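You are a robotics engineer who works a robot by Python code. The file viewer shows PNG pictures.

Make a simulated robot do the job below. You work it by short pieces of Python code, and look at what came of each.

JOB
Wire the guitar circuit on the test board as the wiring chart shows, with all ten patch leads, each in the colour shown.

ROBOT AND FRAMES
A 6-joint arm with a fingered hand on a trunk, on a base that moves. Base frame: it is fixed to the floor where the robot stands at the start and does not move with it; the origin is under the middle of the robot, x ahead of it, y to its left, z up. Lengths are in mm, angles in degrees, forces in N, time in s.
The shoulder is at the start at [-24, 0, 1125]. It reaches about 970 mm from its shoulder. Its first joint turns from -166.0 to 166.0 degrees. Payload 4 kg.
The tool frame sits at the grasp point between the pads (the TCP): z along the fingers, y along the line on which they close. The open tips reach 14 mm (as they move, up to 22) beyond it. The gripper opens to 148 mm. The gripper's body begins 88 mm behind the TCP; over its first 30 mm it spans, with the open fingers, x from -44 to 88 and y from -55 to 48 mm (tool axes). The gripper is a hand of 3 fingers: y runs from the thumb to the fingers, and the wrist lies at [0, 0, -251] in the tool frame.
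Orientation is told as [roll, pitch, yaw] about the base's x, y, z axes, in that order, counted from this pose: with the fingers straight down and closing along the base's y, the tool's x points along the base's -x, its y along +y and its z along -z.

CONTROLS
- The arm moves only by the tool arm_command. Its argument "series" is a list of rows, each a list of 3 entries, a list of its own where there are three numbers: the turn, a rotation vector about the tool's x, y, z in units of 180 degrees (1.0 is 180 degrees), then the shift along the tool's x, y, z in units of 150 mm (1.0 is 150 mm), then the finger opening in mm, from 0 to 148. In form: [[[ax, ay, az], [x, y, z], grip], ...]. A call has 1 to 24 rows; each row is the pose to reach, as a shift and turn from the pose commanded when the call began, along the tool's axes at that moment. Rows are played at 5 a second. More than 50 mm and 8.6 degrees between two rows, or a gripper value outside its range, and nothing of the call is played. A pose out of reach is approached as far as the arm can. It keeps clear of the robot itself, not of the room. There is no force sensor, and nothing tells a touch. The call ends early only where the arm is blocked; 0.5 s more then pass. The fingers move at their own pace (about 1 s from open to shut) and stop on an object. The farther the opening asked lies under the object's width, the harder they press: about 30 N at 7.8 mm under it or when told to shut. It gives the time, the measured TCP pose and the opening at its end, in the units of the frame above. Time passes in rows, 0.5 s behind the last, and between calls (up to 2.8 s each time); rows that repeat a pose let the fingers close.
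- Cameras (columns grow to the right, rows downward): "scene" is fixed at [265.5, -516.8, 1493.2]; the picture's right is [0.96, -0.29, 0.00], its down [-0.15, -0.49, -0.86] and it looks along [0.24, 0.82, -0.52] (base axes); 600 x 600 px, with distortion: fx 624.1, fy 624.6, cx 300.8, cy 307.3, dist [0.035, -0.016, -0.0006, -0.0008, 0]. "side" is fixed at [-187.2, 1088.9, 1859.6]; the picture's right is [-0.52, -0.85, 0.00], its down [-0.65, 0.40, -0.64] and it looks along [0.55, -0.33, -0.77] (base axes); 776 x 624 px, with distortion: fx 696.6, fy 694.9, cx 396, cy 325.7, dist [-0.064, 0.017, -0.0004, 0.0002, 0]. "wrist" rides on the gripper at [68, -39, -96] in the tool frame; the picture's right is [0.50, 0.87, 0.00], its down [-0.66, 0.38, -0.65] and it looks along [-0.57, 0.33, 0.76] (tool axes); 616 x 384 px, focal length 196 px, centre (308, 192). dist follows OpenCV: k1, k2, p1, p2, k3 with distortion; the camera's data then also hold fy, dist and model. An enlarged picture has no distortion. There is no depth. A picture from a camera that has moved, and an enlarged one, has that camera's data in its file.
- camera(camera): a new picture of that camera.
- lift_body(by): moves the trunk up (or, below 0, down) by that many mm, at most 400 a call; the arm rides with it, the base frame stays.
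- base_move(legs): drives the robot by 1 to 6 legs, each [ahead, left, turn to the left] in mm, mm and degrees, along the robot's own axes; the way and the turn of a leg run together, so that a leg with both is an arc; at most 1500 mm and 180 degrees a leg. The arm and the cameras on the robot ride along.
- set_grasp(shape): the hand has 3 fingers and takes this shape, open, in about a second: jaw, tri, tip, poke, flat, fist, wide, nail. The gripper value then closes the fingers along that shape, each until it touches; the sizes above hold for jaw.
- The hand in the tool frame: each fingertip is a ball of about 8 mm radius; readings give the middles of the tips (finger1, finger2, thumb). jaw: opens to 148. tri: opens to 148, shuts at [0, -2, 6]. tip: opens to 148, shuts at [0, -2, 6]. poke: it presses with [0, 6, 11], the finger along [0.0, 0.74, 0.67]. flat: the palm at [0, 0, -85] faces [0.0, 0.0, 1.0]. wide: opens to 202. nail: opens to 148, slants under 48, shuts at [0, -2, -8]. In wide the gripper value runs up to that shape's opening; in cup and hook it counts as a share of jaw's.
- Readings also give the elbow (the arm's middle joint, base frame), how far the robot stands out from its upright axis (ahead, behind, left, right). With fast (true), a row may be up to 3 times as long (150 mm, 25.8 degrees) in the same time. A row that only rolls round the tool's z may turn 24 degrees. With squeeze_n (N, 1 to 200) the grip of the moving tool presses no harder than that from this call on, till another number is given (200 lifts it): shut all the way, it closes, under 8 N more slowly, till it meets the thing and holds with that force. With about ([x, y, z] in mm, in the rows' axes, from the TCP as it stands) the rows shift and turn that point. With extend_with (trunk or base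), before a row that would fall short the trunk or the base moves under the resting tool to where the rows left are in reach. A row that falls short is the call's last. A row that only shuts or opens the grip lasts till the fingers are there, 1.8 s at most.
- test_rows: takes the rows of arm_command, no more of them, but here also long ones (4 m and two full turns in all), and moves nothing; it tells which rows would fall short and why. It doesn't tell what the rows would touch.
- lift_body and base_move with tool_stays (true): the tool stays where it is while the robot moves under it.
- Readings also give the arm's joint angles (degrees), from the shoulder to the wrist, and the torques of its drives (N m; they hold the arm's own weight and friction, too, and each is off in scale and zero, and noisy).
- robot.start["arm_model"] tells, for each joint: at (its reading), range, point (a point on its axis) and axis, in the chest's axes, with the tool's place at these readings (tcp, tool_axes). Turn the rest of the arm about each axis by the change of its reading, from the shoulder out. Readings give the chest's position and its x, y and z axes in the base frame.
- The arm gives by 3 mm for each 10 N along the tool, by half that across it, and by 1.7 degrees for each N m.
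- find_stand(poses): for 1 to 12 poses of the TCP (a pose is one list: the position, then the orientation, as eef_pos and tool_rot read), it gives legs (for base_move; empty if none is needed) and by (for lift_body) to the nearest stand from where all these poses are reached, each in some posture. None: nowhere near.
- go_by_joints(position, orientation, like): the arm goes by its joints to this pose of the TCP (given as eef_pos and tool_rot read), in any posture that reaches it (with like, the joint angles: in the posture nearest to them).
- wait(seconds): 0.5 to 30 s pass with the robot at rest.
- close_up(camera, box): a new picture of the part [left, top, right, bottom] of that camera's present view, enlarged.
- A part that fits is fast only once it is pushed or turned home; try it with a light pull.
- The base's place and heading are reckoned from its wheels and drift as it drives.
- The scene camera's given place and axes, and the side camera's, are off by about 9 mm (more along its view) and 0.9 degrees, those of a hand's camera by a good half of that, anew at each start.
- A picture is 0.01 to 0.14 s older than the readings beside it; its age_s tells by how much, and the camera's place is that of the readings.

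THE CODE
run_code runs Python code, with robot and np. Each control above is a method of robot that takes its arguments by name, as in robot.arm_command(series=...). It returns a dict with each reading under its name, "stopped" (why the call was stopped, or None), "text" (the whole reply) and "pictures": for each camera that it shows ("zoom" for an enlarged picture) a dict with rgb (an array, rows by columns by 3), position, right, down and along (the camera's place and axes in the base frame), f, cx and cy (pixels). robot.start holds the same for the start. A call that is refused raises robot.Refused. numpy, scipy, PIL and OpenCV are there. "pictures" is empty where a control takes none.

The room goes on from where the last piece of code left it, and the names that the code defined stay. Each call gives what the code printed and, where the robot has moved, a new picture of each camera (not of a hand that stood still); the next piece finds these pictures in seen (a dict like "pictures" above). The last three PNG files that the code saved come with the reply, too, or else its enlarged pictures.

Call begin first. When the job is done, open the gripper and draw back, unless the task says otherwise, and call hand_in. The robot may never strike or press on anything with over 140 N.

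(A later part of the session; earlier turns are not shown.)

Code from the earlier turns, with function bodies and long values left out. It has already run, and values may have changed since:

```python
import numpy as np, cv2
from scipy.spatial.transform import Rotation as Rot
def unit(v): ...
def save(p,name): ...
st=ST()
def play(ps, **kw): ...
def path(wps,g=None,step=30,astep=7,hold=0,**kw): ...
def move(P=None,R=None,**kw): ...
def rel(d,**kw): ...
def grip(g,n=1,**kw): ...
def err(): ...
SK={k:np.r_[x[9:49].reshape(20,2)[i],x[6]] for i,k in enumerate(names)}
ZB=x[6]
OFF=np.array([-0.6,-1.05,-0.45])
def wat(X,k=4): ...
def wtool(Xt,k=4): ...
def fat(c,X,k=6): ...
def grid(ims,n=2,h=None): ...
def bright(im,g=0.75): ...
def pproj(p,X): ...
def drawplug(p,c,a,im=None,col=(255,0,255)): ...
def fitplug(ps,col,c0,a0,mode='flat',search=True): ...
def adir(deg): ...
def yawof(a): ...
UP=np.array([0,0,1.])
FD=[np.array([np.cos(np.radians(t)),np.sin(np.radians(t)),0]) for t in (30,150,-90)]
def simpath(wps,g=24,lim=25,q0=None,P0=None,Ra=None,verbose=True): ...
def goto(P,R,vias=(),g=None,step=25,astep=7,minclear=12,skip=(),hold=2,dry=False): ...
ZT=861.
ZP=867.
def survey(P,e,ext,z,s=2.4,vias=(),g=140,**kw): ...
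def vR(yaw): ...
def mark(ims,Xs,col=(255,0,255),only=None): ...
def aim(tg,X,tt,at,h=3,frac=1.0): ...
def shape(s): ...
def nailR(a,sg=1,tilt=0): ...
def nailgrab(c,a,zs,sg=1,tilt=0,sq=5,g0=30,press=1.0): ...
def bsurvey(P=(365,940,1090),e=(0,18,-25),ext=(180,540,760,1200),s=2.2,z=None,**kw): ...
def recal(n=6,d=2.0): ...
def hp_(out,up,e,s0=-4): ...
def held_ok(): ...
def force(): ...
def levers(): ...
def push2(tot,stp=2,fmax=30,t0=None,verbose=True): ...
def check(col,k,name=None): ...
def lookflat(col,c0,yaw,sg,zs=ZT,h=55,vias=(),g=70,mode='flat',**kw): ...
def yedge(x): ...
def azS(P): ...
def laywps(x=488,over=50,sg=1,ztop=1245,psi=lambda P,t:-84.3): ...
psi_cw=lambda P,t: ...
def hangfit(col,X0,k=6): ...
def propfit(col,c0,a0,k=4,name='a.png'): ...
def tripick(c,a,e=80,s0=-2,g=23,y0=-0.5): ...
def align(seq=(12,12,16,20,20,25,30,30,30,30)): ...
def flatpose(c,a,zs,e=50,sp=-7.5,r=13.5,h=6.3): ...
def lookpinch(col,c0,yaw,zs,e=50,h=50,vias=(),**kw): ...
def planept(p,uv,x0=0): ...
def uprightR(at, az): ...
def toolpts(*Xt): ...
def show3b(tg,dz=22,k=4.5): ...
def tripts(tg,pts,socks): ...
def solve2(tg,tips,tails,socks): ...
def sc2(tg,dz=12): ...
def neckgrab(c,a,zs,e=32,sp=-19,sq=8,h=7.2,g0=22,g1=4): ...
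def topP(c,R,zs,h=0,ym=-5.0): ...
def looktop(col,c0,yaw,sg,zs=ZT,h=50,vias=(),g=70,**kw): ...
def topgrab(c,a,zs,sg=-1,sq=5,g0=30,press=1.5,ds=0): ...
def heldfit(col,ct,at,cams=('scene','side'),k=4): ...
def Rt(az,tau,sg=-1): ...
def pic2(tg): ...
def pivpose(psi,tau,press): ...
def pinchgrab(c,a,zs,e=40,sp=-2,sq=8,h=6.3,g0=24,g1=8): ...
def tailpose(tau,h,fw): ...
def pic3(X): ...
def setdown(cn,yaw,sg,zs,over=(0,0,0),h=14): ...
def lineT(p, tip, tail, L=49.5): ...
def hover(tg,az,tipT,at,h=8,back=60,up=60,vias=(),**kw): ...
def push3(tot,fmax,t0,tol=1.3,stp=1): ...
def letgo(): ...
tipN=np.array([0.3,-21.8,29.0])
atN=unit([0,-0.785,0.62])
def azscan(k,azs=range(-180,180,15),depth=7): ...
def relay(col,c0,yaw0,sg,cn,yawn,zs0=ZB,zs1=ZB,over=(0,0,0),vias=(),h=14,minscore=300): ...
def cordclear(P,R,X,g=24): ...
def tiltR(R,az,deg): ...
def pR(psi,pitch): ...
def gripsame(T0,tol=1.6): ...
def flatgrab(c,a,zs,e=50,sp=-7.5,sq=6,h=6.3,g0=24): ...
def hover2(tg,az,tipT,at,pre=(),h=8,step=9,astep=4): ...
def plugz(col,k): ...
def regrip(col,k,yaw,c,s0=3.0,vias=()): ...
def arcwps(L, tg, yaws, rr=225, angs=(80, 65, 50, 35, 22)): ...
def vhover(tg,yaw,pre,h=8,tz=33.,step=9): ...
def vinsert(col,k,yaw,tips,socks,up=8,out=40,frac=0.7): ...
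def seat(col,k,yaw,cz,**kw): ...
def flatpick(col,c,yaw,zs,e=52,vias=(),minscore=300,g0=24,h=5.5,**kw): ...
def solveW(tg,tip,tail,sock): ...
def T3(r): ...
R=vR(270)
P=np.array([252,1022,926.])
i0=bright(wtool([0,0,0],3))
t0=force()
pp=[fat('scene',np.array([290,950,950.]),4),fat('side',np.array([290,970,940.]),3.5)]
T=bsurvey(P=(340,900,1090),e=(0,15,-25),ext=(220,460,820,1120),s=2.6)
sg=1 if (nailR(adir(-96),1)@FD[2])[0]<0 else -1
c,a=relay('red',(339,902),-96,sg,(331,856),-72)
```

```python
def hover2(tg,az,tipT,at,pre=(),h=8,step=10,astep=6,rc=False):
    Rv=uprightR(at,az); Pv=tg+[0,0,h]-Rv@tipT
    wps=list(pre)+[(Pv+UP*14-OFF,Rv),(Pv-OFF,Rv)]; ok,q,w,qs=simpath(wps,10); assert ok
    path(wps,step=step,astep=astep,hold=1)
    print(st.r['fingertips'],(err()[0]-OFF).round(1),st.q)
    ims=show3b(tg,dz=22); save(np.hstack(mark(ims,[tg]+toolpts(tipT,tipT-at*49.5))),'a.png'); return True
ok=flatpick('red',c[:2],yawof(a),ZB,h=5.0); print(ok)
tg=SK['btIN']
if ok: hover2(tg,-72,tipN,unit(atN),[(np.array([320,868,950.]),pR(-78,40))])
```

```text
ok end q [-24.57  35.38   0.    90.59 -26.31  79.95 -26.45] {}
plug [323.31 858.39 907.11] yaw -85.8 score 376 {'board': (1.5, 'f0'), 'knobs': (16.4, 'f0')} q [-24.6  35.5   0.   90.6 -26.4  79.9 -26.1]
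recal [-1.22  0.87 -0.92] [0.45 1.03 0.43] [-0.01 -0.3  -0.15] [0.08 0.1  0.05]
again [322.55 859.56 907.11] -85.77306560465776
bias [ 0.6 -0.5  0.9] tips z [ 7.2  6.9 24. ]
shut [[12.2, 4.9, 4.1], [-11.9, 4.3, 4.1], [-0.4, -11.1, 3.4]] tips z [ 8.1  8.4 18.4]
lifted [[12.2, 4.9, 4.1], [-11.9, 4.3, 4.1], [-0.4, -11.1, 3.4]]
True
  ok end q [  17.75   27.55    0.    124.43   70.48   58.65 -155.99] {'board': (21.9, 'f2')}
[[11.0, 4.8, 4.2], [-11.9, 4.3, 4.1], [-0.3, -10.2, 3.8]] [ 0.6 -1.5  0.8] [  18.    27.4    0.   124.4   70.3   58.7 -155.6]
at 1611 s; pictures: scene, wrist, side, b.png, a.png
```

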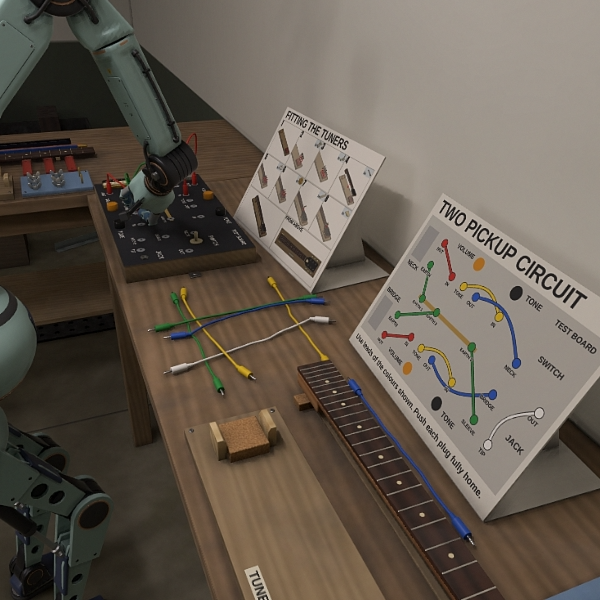

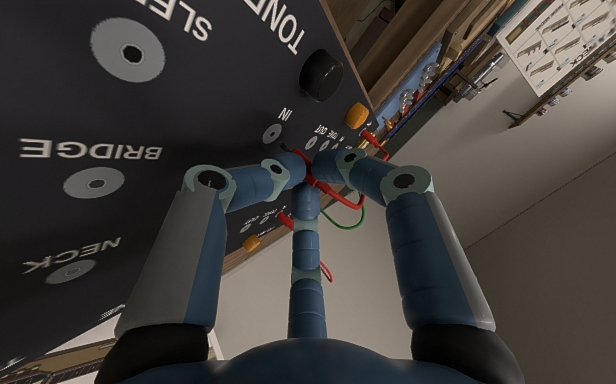

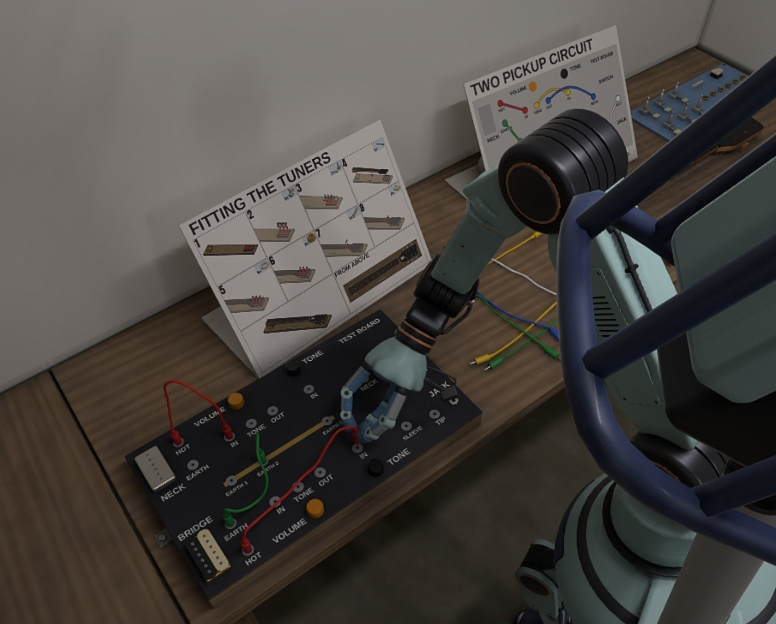

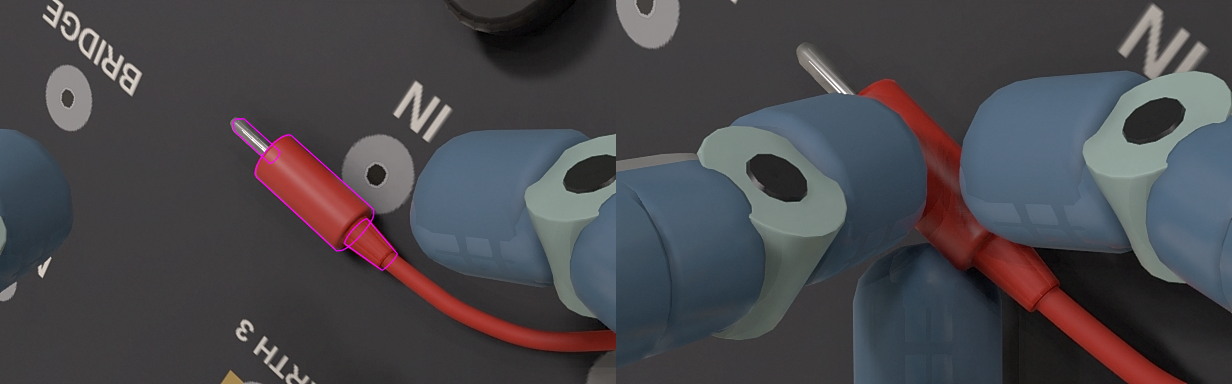

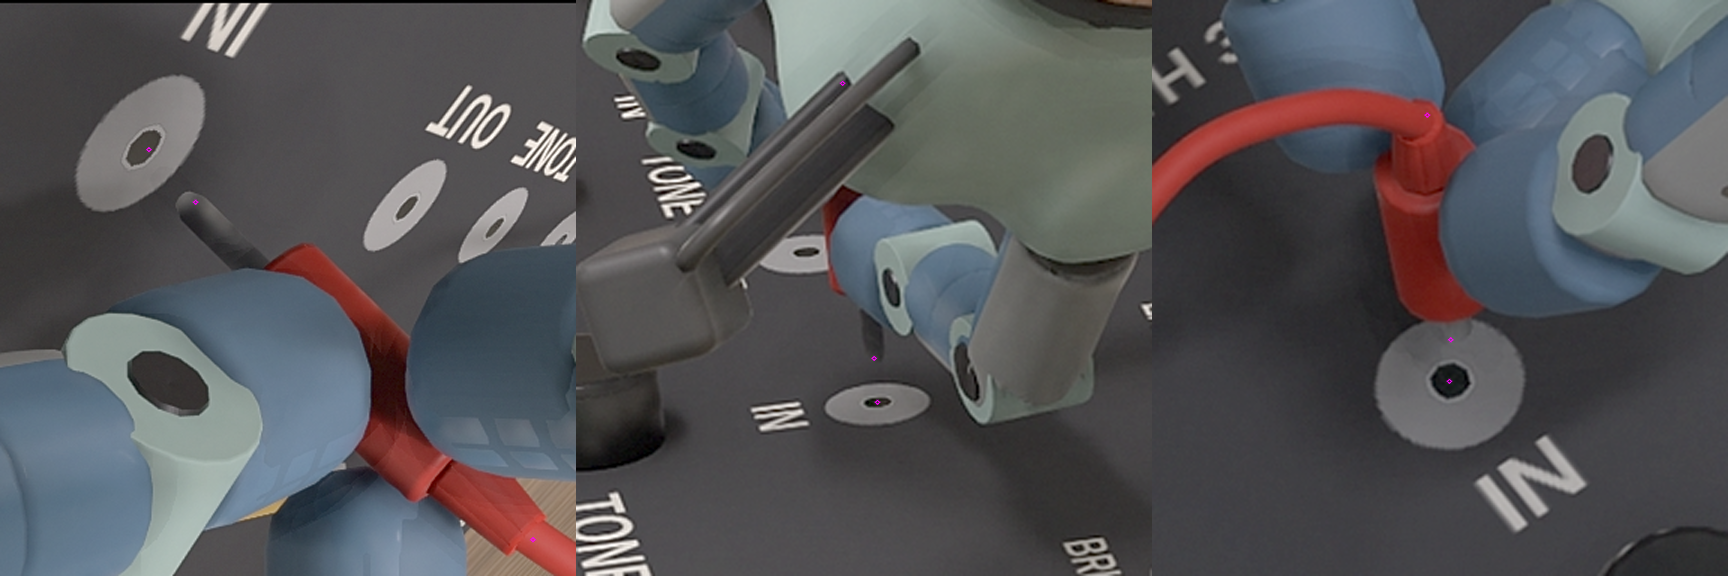

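```python
def sinsert(col,k,tips,tails,socks,go=True):
    tg=SK[k]
    if sum(t is not None for t in tips)>1 and sum(t is not None for t in tails)>1: X,tt,at=solve2(tg,tips,tails,socks)
    else: X,tt,at=solveW(tg,tips[0],tails[0],socks[0])
    aim(tg,X,tt,at,1.5); z0=st.Pc[2]
    t0=force(); F,dv=push3(3,3.5,t0,2); F,dv=push3(7,4.2,t0,1.6); d=z0-st.Pc[2]
    im=sc2(tg); print('depth',d,st.r['fingertips']); save(im,'b.png')
    if d<4.9 or not go: return None
    letgo(); c,a,s,pp=plugz(col,k)
    ims=[]
    for p in pp:
        uv=pproj(p,c).round().astype(int); ims.append(np.pad(drawplug(p,c,a),((150,150),(150,150),(0,0)))[uv[1]:uv[1]+300,uv[0]:uv[0]+300])
    save(np.hstack(ims),'a.png')
    return c if np.linalg.norm(c[:2]-tg[:2])<4 and 15<c[2]-ZB<26 and s>100 else None
c=sinsert('red','btIN',[(184,197),(875,361),(1459,342)],[(527,536),None,(1417,130)],[(142,146),(877,402),(1449,381)]); print(c)
```

```text
tip-tg [ 0.16 -1.56  8.09] [0.24 0.26 0.49] tail-tg [ 0.11  0.94 57.45] [0.58 0.58] len 49.4 axis [ 0.   -0.05 -1.  ] tool [  0.63 -22.46  28.66] [ 0.01 -0.81  0.58]
-1 z 936.7 F -0.3 dtips 0.0 | -2 z 936.7 F 0.5 dtips 0.0 | -3 z 934.4 F 0.1 dtips 0.0 | 
-1 z 934.3 F 0.8 dtips 0.0 | -2 z 933.5 F 1.7 dtips 0.8 | -3 z 931.8 F 2.3 dtips 2.0 | 
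depth 6.0 [[11.0, 4.8, 4.2], [-10.8, 6.3, 3.6], [-0.3, -10.2, 3.8]]
open [[19.3, 11.1, 6.0], [-20.2, 12.2, 5.7], [-0.3, -22.5, 6.3]] [0.38 0.22 1.34]
btIN centre [-1.2  4.2 23.7] axis [ 0.04 -0.16 -0.99] score 379
None
at 1620 s; pictures: scene, wrist, side, b.png, a.png
```

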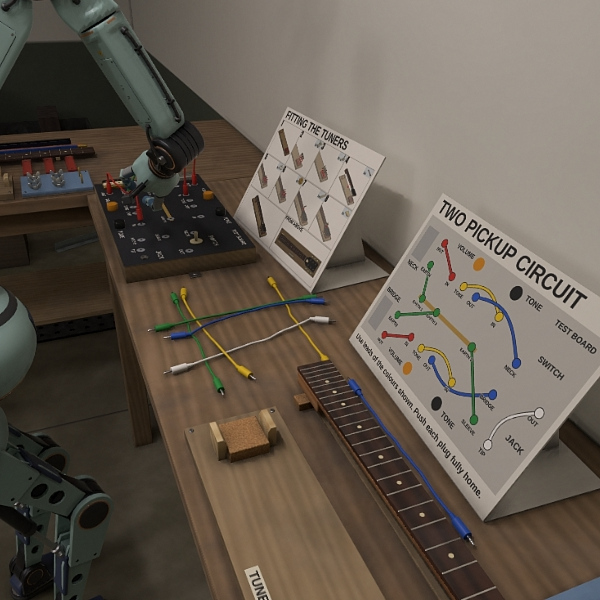

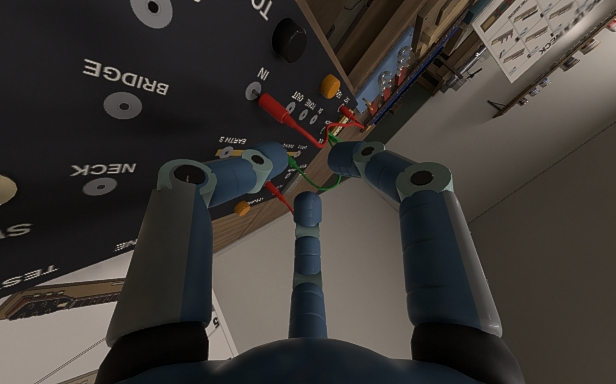

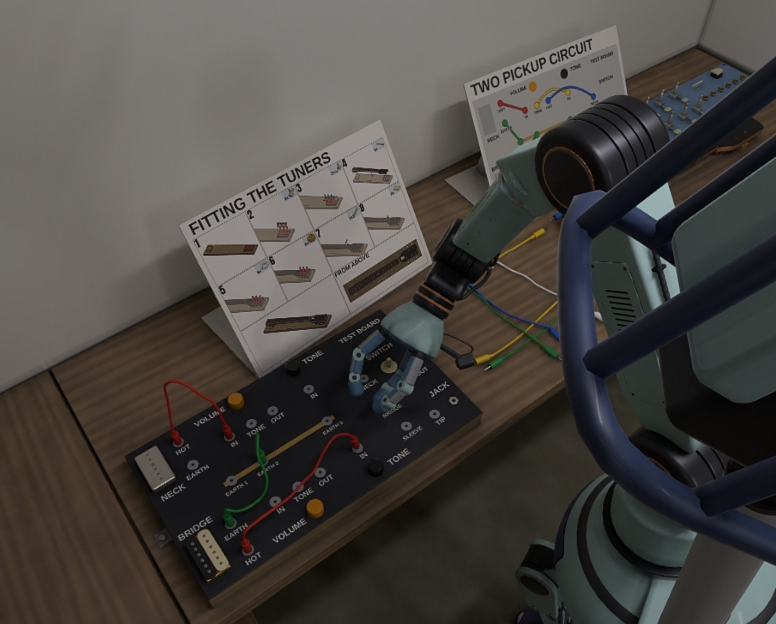

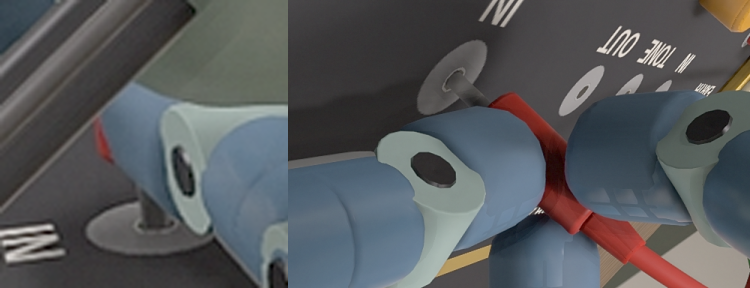

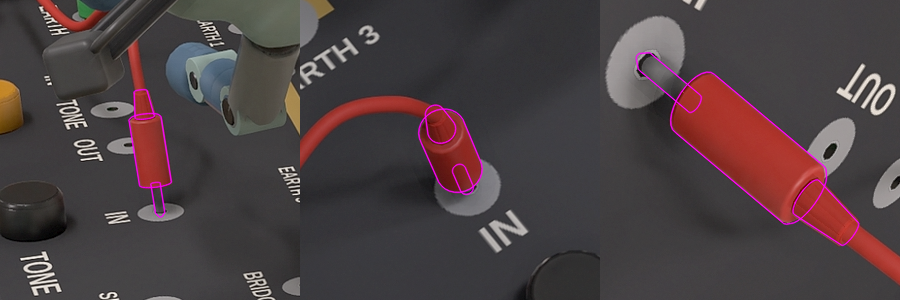

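```python
c,a,s,pp=plugz('red','btIN')
im=regrip('red','btIN',18,c-a*3+[0,0,-3])
tg=SK['bIN']
vhover(tg,25,[(np.array([305,880,975.]),vR(18)),(np.array([295,940,985.]),vR(22)),(np.array([287,995,975.]),vR(25))])
```

```text
btIN centre [-1.3  4.1 23.6] axis [ 0.04 -0.16 -0.99] score 379
  ok end q [-11.65  12.95   0.   115.5   -2.21  44.06 -65.34] {}
recal [ 0.05 -0.81  0.87] [0.25 0.8  0.7 ] [ 0.16  0.16 -0.2 ] [0. 0. 0.]
shut [[9.9, 6.1, 3.8], [-9.4, 5.6, 4.1], [-0.3, -13.3, 3.5]]
out [[8.8, 6.7, 2.4], [-8.8, 5.9, 3.0], [-0.1, -11.9, 3.8]]
aligned [[9.3, 6.1, 4.0], [-7.7, 5.1, 3.0], [0.2, -10.9, 3.0]] 17.0
  ok end q [-24.68  28.47   0.    96.33  -4.28  48.3  -58.15] {}
[[9.3, 6.1, 4.0], [-7.7, 5.1, 3.0], [0.2, -10.9, 3.0]]
recal [ 0.52  0.59 -0.56] [0.57 0.55 0.34] [-0.13  0.05  0.1 ] [0. 0. 0.]
at 1649 s; pictures: scene, wrist, side, a.png
```

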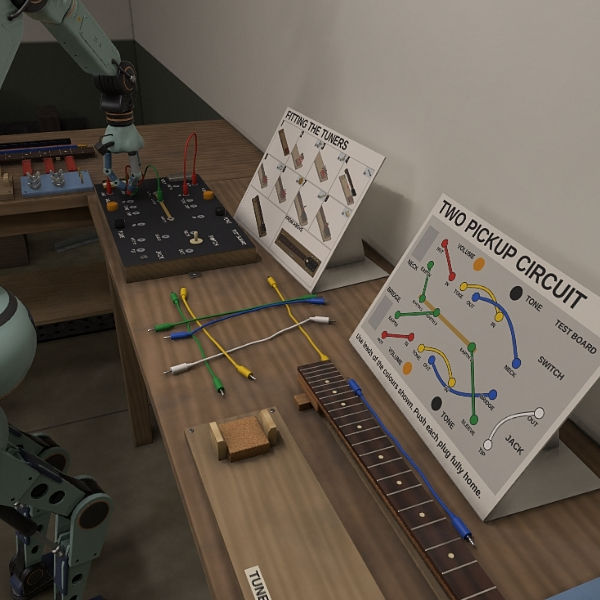

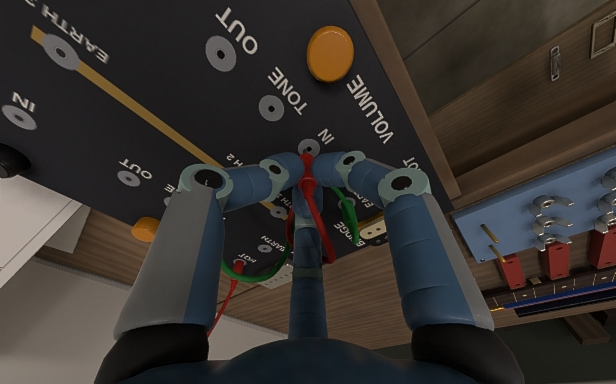

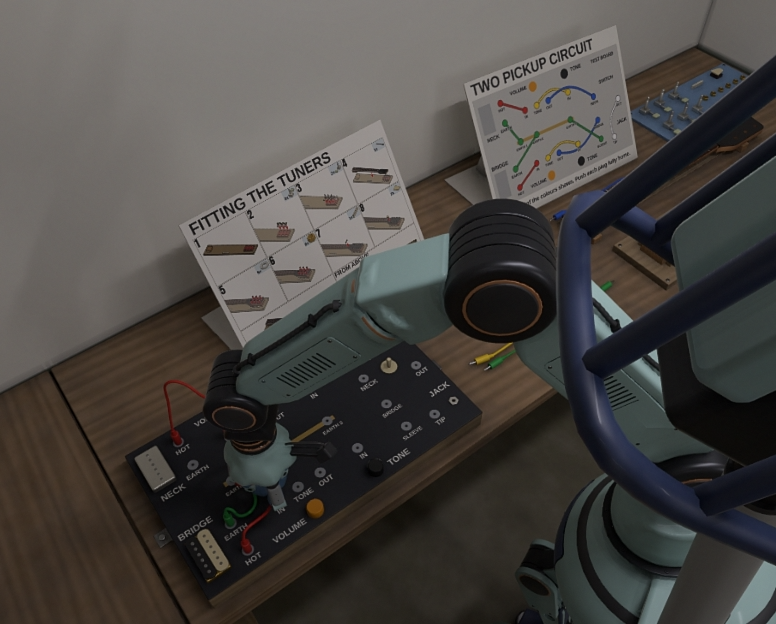

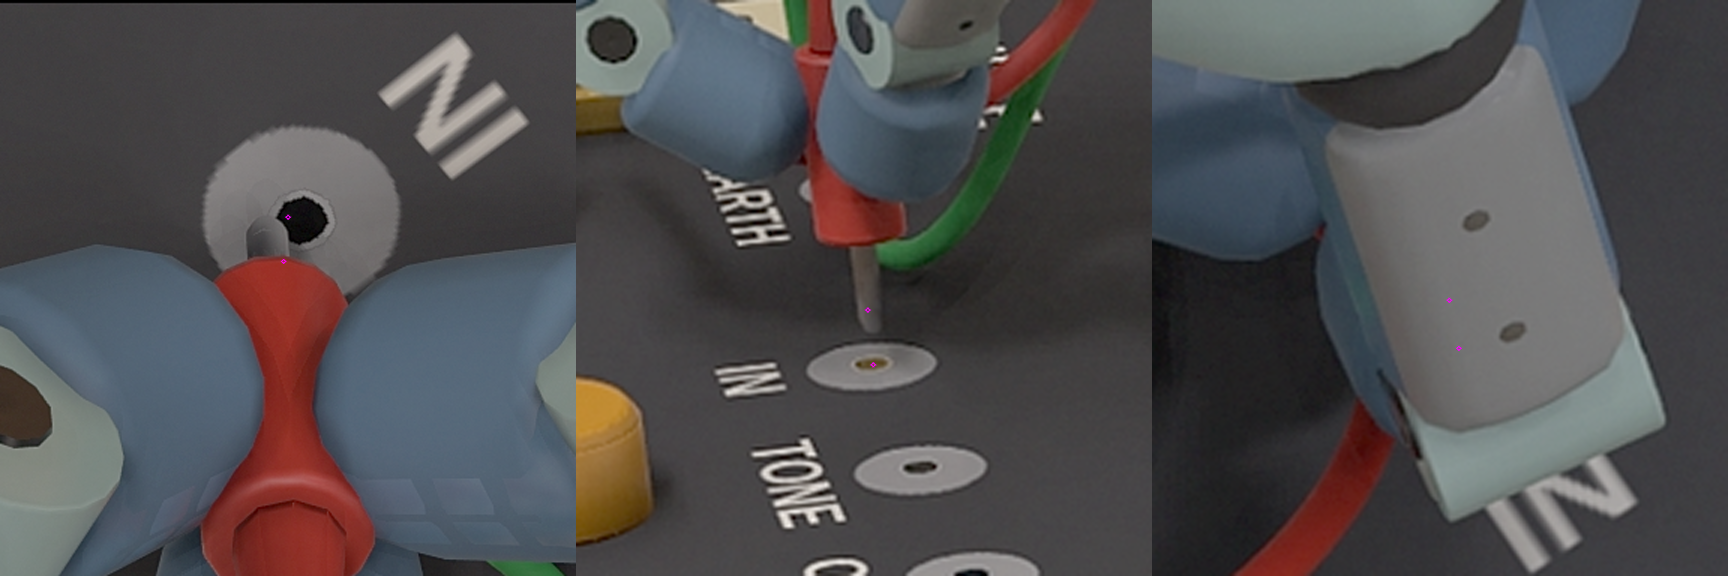

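```python
vinsert('red','bIN',25,[(265,226),(870,332),None],[(303,220),(872,365),None],up=4,out=45)
```

```text
tip-tg [ 0.54 -4.39  6.63] res [0.37 0.37] tip tool [ 1.32 -3.69 34.57] ang [6.9 2.4] world axis [ 0.01 -0.13 -0.99]
2:1 4:1 6:3 8:5 10:4 12:6 14:8 16:10 18:12 20:11 22:15 [[9.3, 6.1, 4.0], [-7.7, 5.1, 3.0], [0.2, -10.9, 3.0]]
clear {}
  ok end q [-24.58  29.48   0.    96.41  -4.34  47.21 -58.15] {}
err [-0.  -0.6 -0.2]
shut [[6.6, 4.3, 7.1], [-8.2, 4.9, 6.1], [-0.5, -6.5, 6.6]]
1.1:6 0.9:8 0.3:13 -0.1:17 -0.6:22 [[7.5, 3.0, 5.8], [-8.2, 4.9, 6.1], [-0.5, -6.5, 6.6]]
open [[21.6, 13.1, 6.3], [-22.2, 13.7, 6.5], [0.3, -25.0, 6.0]] [-0.1 -0.4  0.5]
bIN centre [-0.17  1.75 12.77] axis [-0.   -0.06 -1.  ] score 180
at 1674 s; pictures: scene, wrist, side, a.png
```

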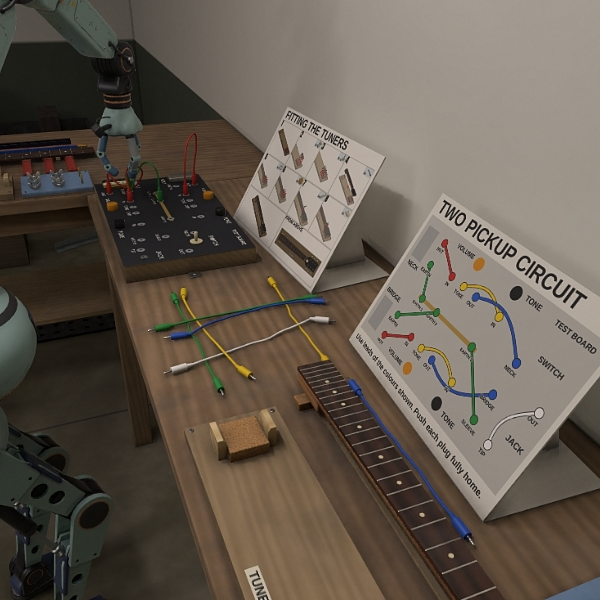

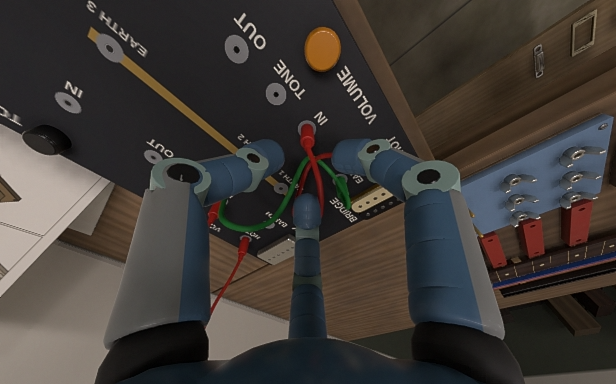

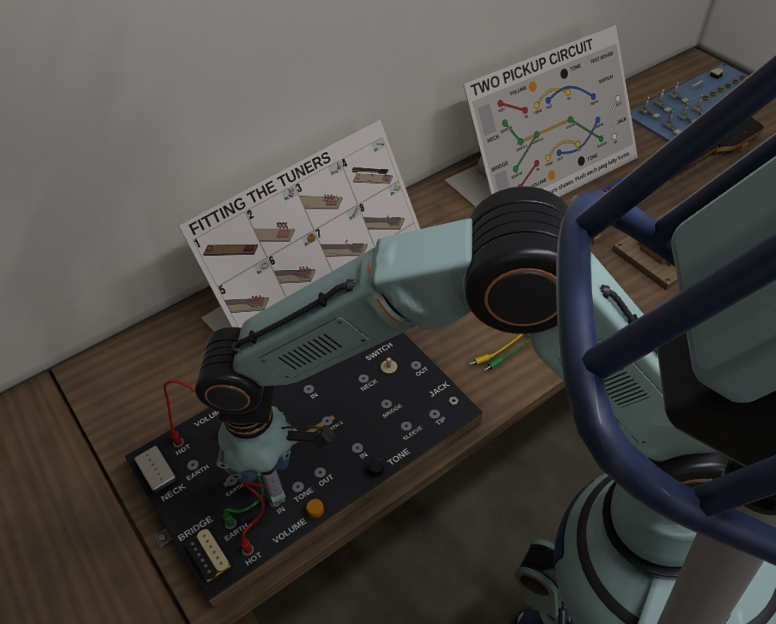

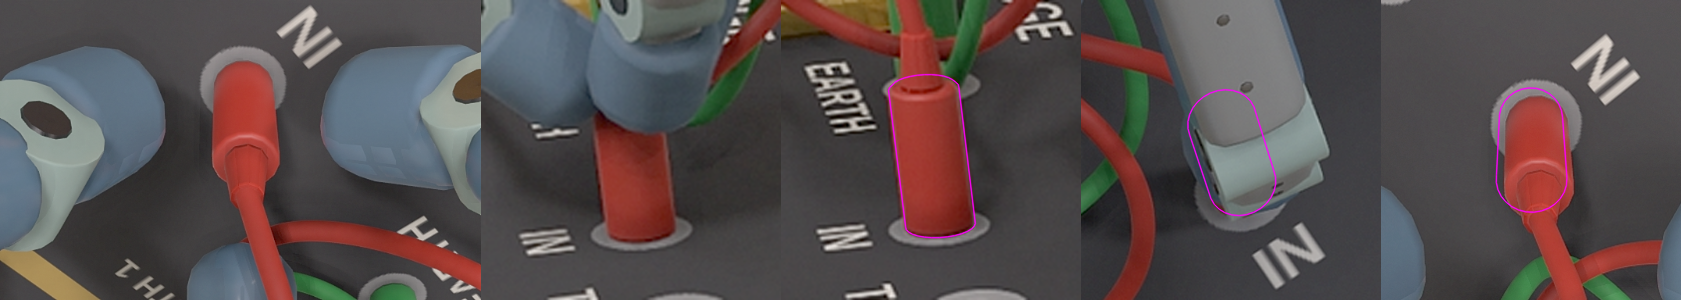

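```python
move(st.Pc+[-5,-10,50],step=8); move(st.Pc+[0,-20,60],step=12)
T=bsurvey(P=(360,960,1120),e=(0,15,-25),ext=(220,520,860,1160),s=2.4); imb=T[1]
T=survey([425,430,1060],[0,15,-30],(280,680,240,660),ZP,vias=[[400,700,1110]],s=2.2)
pp=[fat('scene',np.array([350,1040,950.]),5),fat('side',np.array([350,1040,930.]),3.6)]
save(grid([imb]+[bright(p) for p in pp],3,600),'b.png'); save(T[1],'a.png')
```

```text
ok end q [ -9.38  21.86   0.    78.42  12.42  79.11 -29.2 ] {}
  ok end q [ 52.54  23.95   0.    89.94   7.96  76.58 -86.45] {}
at 1688 s; pictures: scene, wrist, side, b.png, a.png
```

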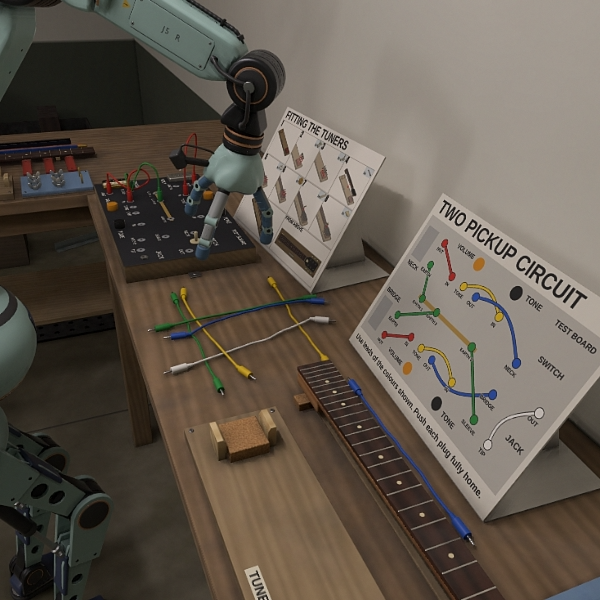

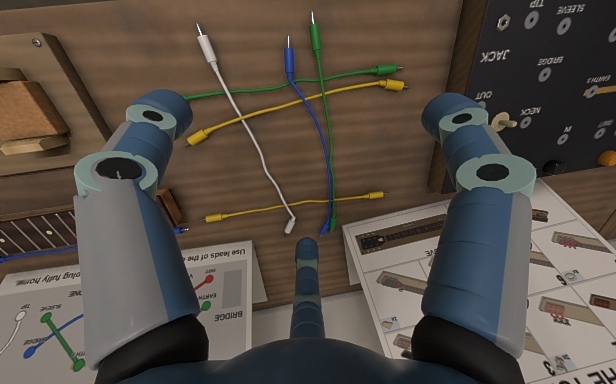

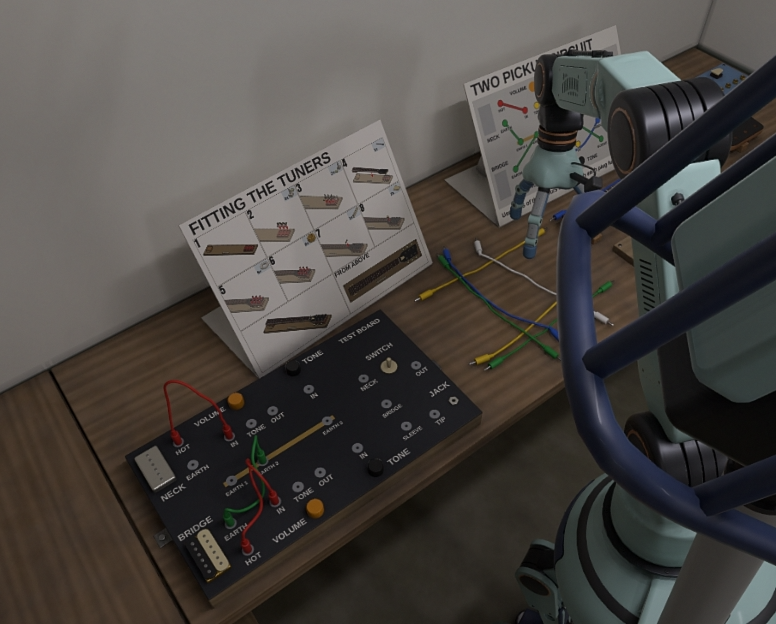

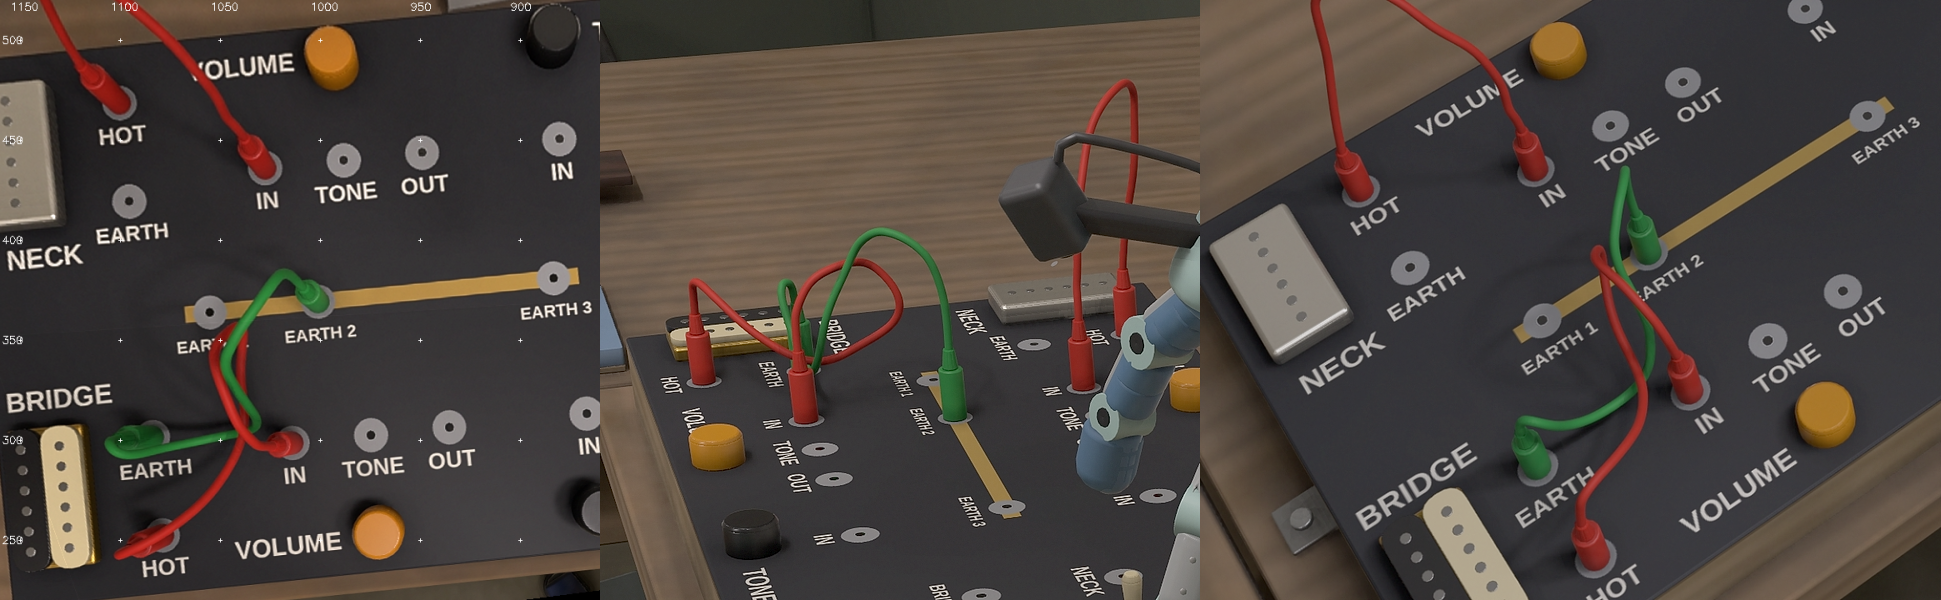

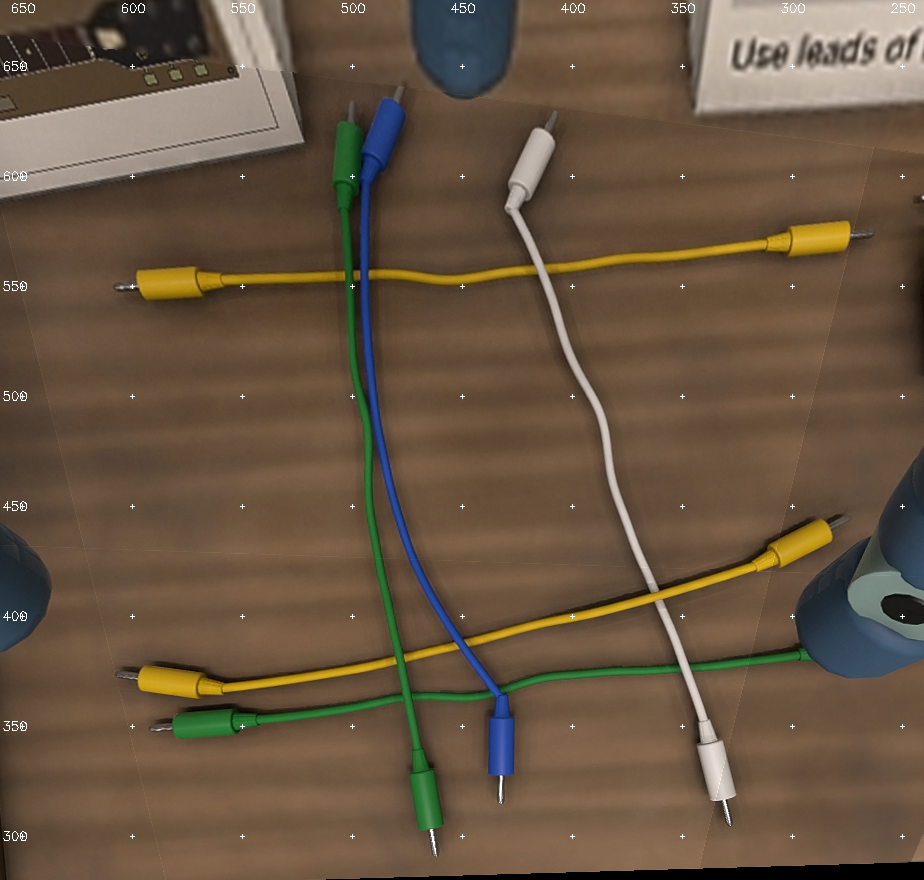

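```python
def nailtake(col,c0,yaw,sg,zs=ZT,g0=30,vias=(),minscore=280):
    if st.shape!='nail': shape('nail')
    c,a,s=lookflat(col,c0,yaw,sg,zs=zs,vias=vias); assert s>minscore and np.linalg.norm(c[:2]-np.array(c0[:2]))<20
    recal(4); p=wat(c,4); c,a,s=fitplug([p],col,c,a,'flat',search=False)
    nailgrab(c,a,zs,sg=sg,g0=g0); st.ng=(c.copy(),yawof(a),st.Pc.copy(),st.Rc.copy(),sg)
    rel([0,0,24],step=4,hold=2); print('lifted',st.r['fingertips'],st.r['finger_gap'])
    save(np.hstack([drawplug(p,c,a),bright(wtool([0,-2,0],4))]),'b.png'); return c,a
if not hasattr(st,'shape'): st.shape='tri'
print(st.shape)
_shape=shape
def shape(s): _shape(s); st.shape=s
c,a=nailtake('green',(317,466),188,1)
```

```text
tri
  ok end q [  49.37   15.86    0.    133.06   13.04   26.66 -129.29] {}
plug [315.9  466.14 867.  ] yaw -170.5 score 367 {'table': (3.2, 'f0'), 'tedge': (11.2, 'f0')} q [  49.6   15.9    0.   133.1   12.8   26.7 -129.2]
recal [-0.44 -0.87  0.42] [0.3  0.68 0.71] [-0.13  0.23 -0.15] [0.01 0.05 0.05]
down [-0.93 -1.02  1.15] [ 8.7   7.95 10.04]
shut 13.9 [[9.4, 5.8, -10.1], [-10.9, 7.0, -7.4], [0.1, -16.6, -8.7]] [-1.12 -0.92  0.45]
lifted [[10.9, 6.6, -9.2], [-10.9, 7.0, -7.4], [0.1, -16.6, -8.7]] 13.3
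at 1700 s; pictures: scene, wrist, side, a.png, b.png
```

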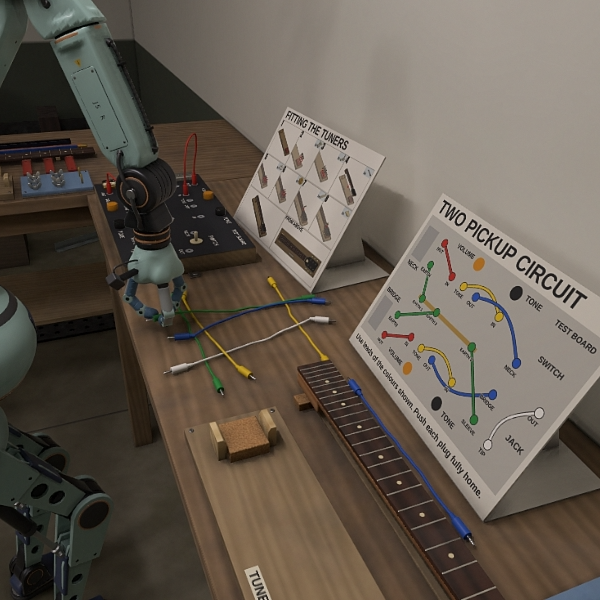

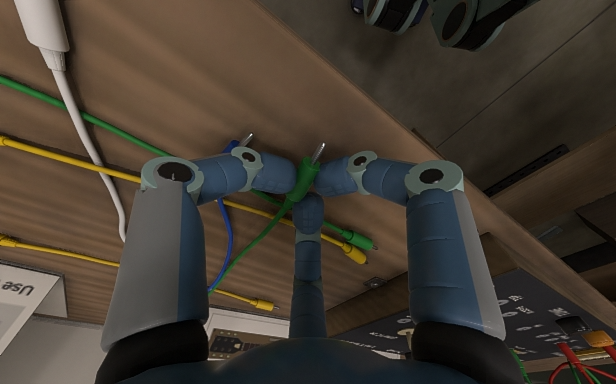

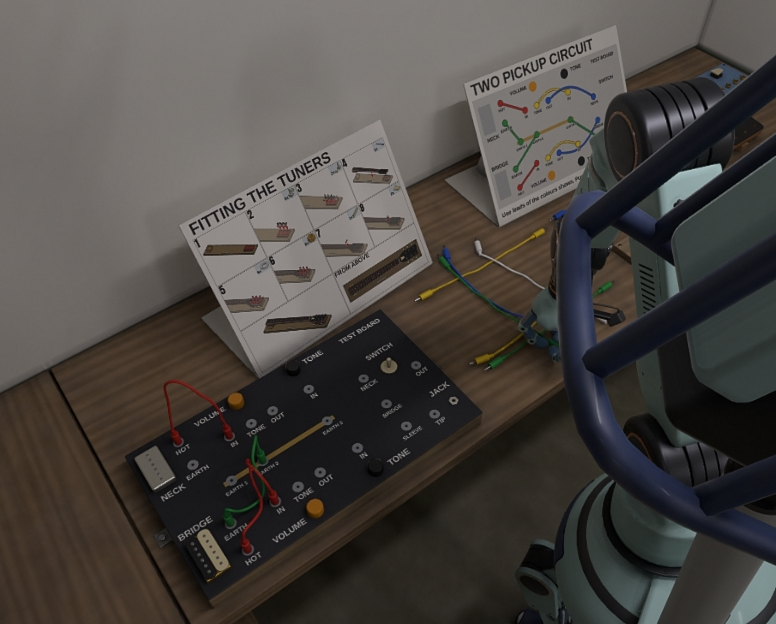

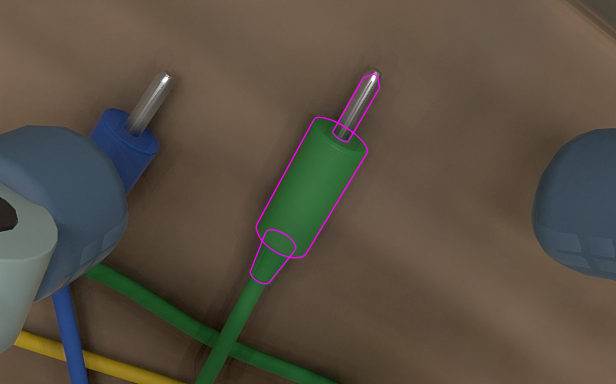

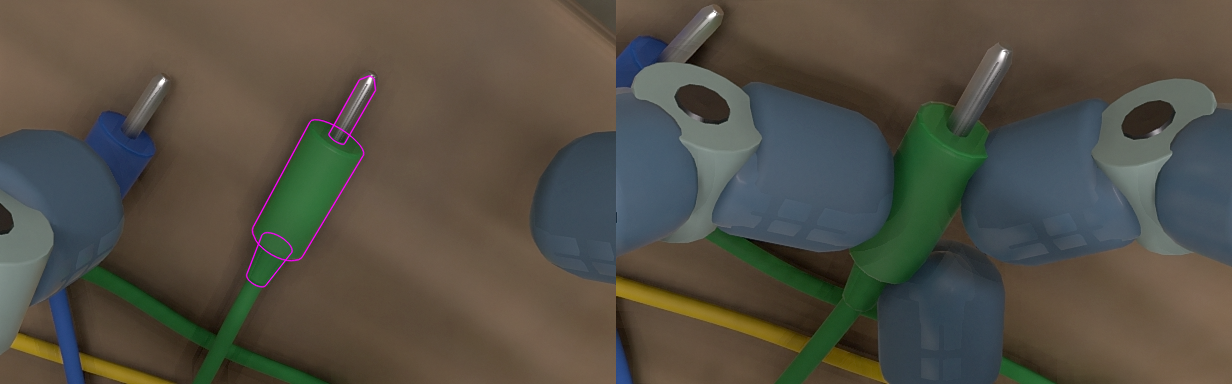

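```python
def ngpose(cn,psi,z):
    # tool pose that puts the nail-held plug's centre at cn (xy), z, pointing psi
    c0,y0,P0,R0,sg=st.ng; D=Rot.from_euler('z',psi-y0,degrees=True).as_matrix()
    return np.r_[cn[:2],z]+D@(P0-c0),D@R0
def naillay(Cf,psi,zf,pre,zl=ZT,Llen=300,ztop=1195,angs=(75,62,50,38,27)):
    d=adir(psi); Cf=np.r_[Cf[:2],0.]; T0=Cf-d*Llen; top=T0+d*35
    W=[ngpose(p[:2],p[3],p[2]) for p in pre]+[ngpose(top,psi,max(ztop,zl+310)),ngpose(top,psi,zl+280)]
    for an in angs:
        rr=282 if an>40 else 288; W.append(ngpose(T0+d*rr*np.cos(np.radians(an)),psi,max(zl+rr*np.sin(np.radians(an)),zf+50)))
    W.append(ngpose(Cf,psi,zf+32))
    ok,q,w,qs=simpath(W,16); assert ok
    n=len(pre)+1
    path(W[:n],step=12,astep=5,hold=5); print(st.r['fingertips']); assert st.r['finger_gap']>8
    path(W[n:],step=10,astep=5,hold=1); print(st.r['fingertips']); assert st.r['finger_gap']>8
    P,R=ngpose(Cf,psi,zf+6); move(P+UP*5,R,step=6); move(P+UP*1.0,R,step=2,hold=1)
    grip(20,2); grip(30,2); rel([0,0,45],step=10,hold=1); grip(70,2)
    cn=np.r_[Cf[:2],zf+6]; p=wat(cn,3); return p,cn
p,cn=naillay((352,800),110,ZB,[(370,478,1000,188),(460,492,1120,180),(490,500,1195,160)])
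c,a,s=fitplug([p],'green',cn,adir(110),'flat'); print('laid',c,yawof(a),s); save(drawplug(p,c,a),'a.png')
```

```text
ok end q [ -0.15  19.65   0.   118.03  -0.04  34.64   9.7 ] {}
[[10.9, 6.6, -9.2], [-10.9, 7.0, -7.4], [0.4, -17.5, -8.9]]
[[11.2, 6.6, -7.7], [-10.2, 5.8, -8.0], [0.4, -17.5, -8.9]]
laid [350.5  801.16 907.11] 109.16096025239655 375.7679189454329
at 1726 s; pictures: scene, wrist, side, a.png
```

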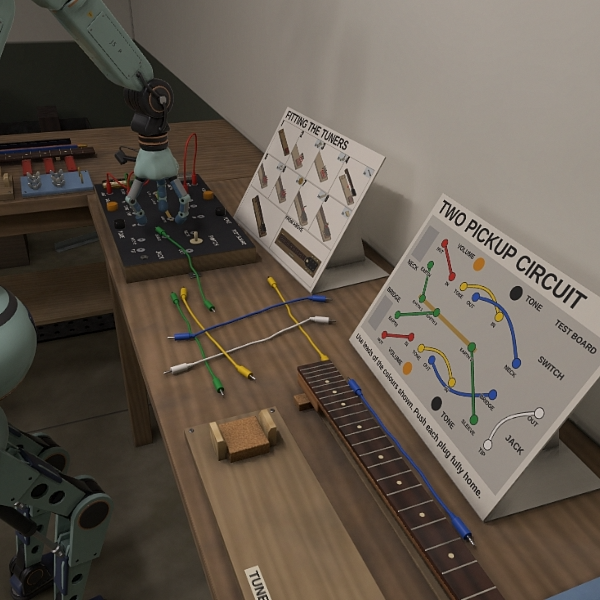

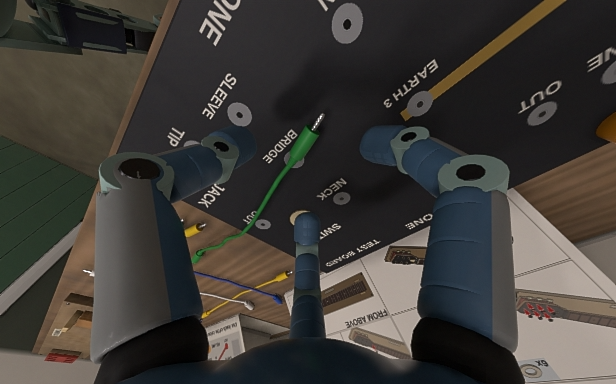

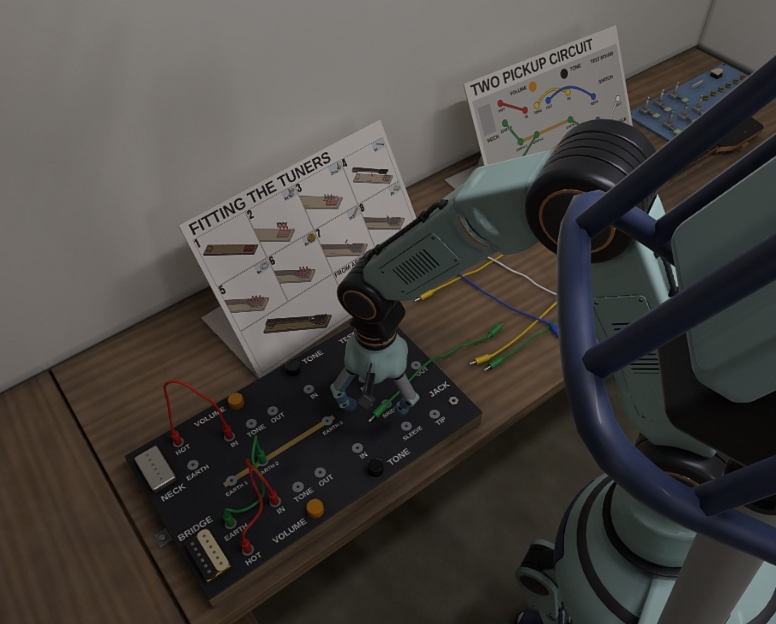

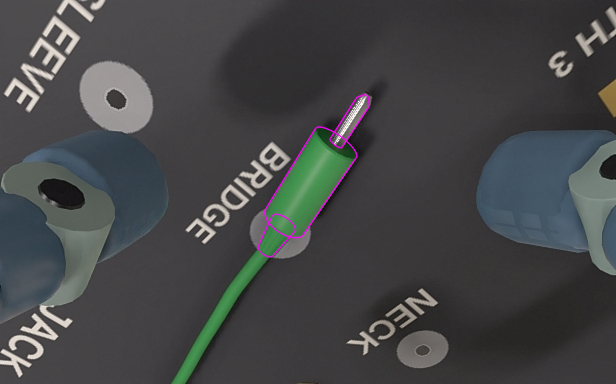

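```python
shape('tri')
ok=flatpick('green',c[:2],yawof(a),ZB,h=5.2); print(ok)
tg=SK['sBRIDGE']
if ok: hover2(tg,110,tipN,unit(atN),[(np.array([355,792,950.]),pR(110,40))])
```

```text
ok end q [ 23.78  21.21   0.   118.67  50.41  56.27  38.8 ] {}
plug [350.27 801.23 907.11] yaw 109.9 score 420 {'board': (1.5, 'f1'), 'switch': (14.3, 'f0')} q [ 23.9  21.    0.  119.1  50.5  56.1  38.4]
recal [-1.6  -0.19  0.46] [0.71 0.36 0.44] [-0.04 -0.17  0.24] [0.02 0.05 0.  ]
again [350.01 800.76 907.11] 110.03693566033276
bias [ 0.2 -0.6 -0.9] tips z [ 9.1  8.1 25.5]
shut [[12.0, 4.8, 4.5], [-11.1, 4.6, 4.3], [-0.1, -11.1, 3.0]] tips z [ 8.2  8.5 19.1]
lifted [[12.0, 4.8, 4.5], [-11.1, 4.6, 4.3], [-0.1, -11.1, 3.0]]
True
  ok end q [-22.43  35.76   0.   105.26 -46.6   73.83 153.64] {'board': (21.8, 'f2')}
[[5.6, 3.8, 5.9], [-6.4, 3.7, 7.7], [-0.2, -5.9, 6.7]] [ 1.1 -0.4  0.4] [-22.3  35.8   0.  105.4 -46.6  73.8 153.6]
at 1757 s; pictures: scene, wrist, side, b.png, a.png
```

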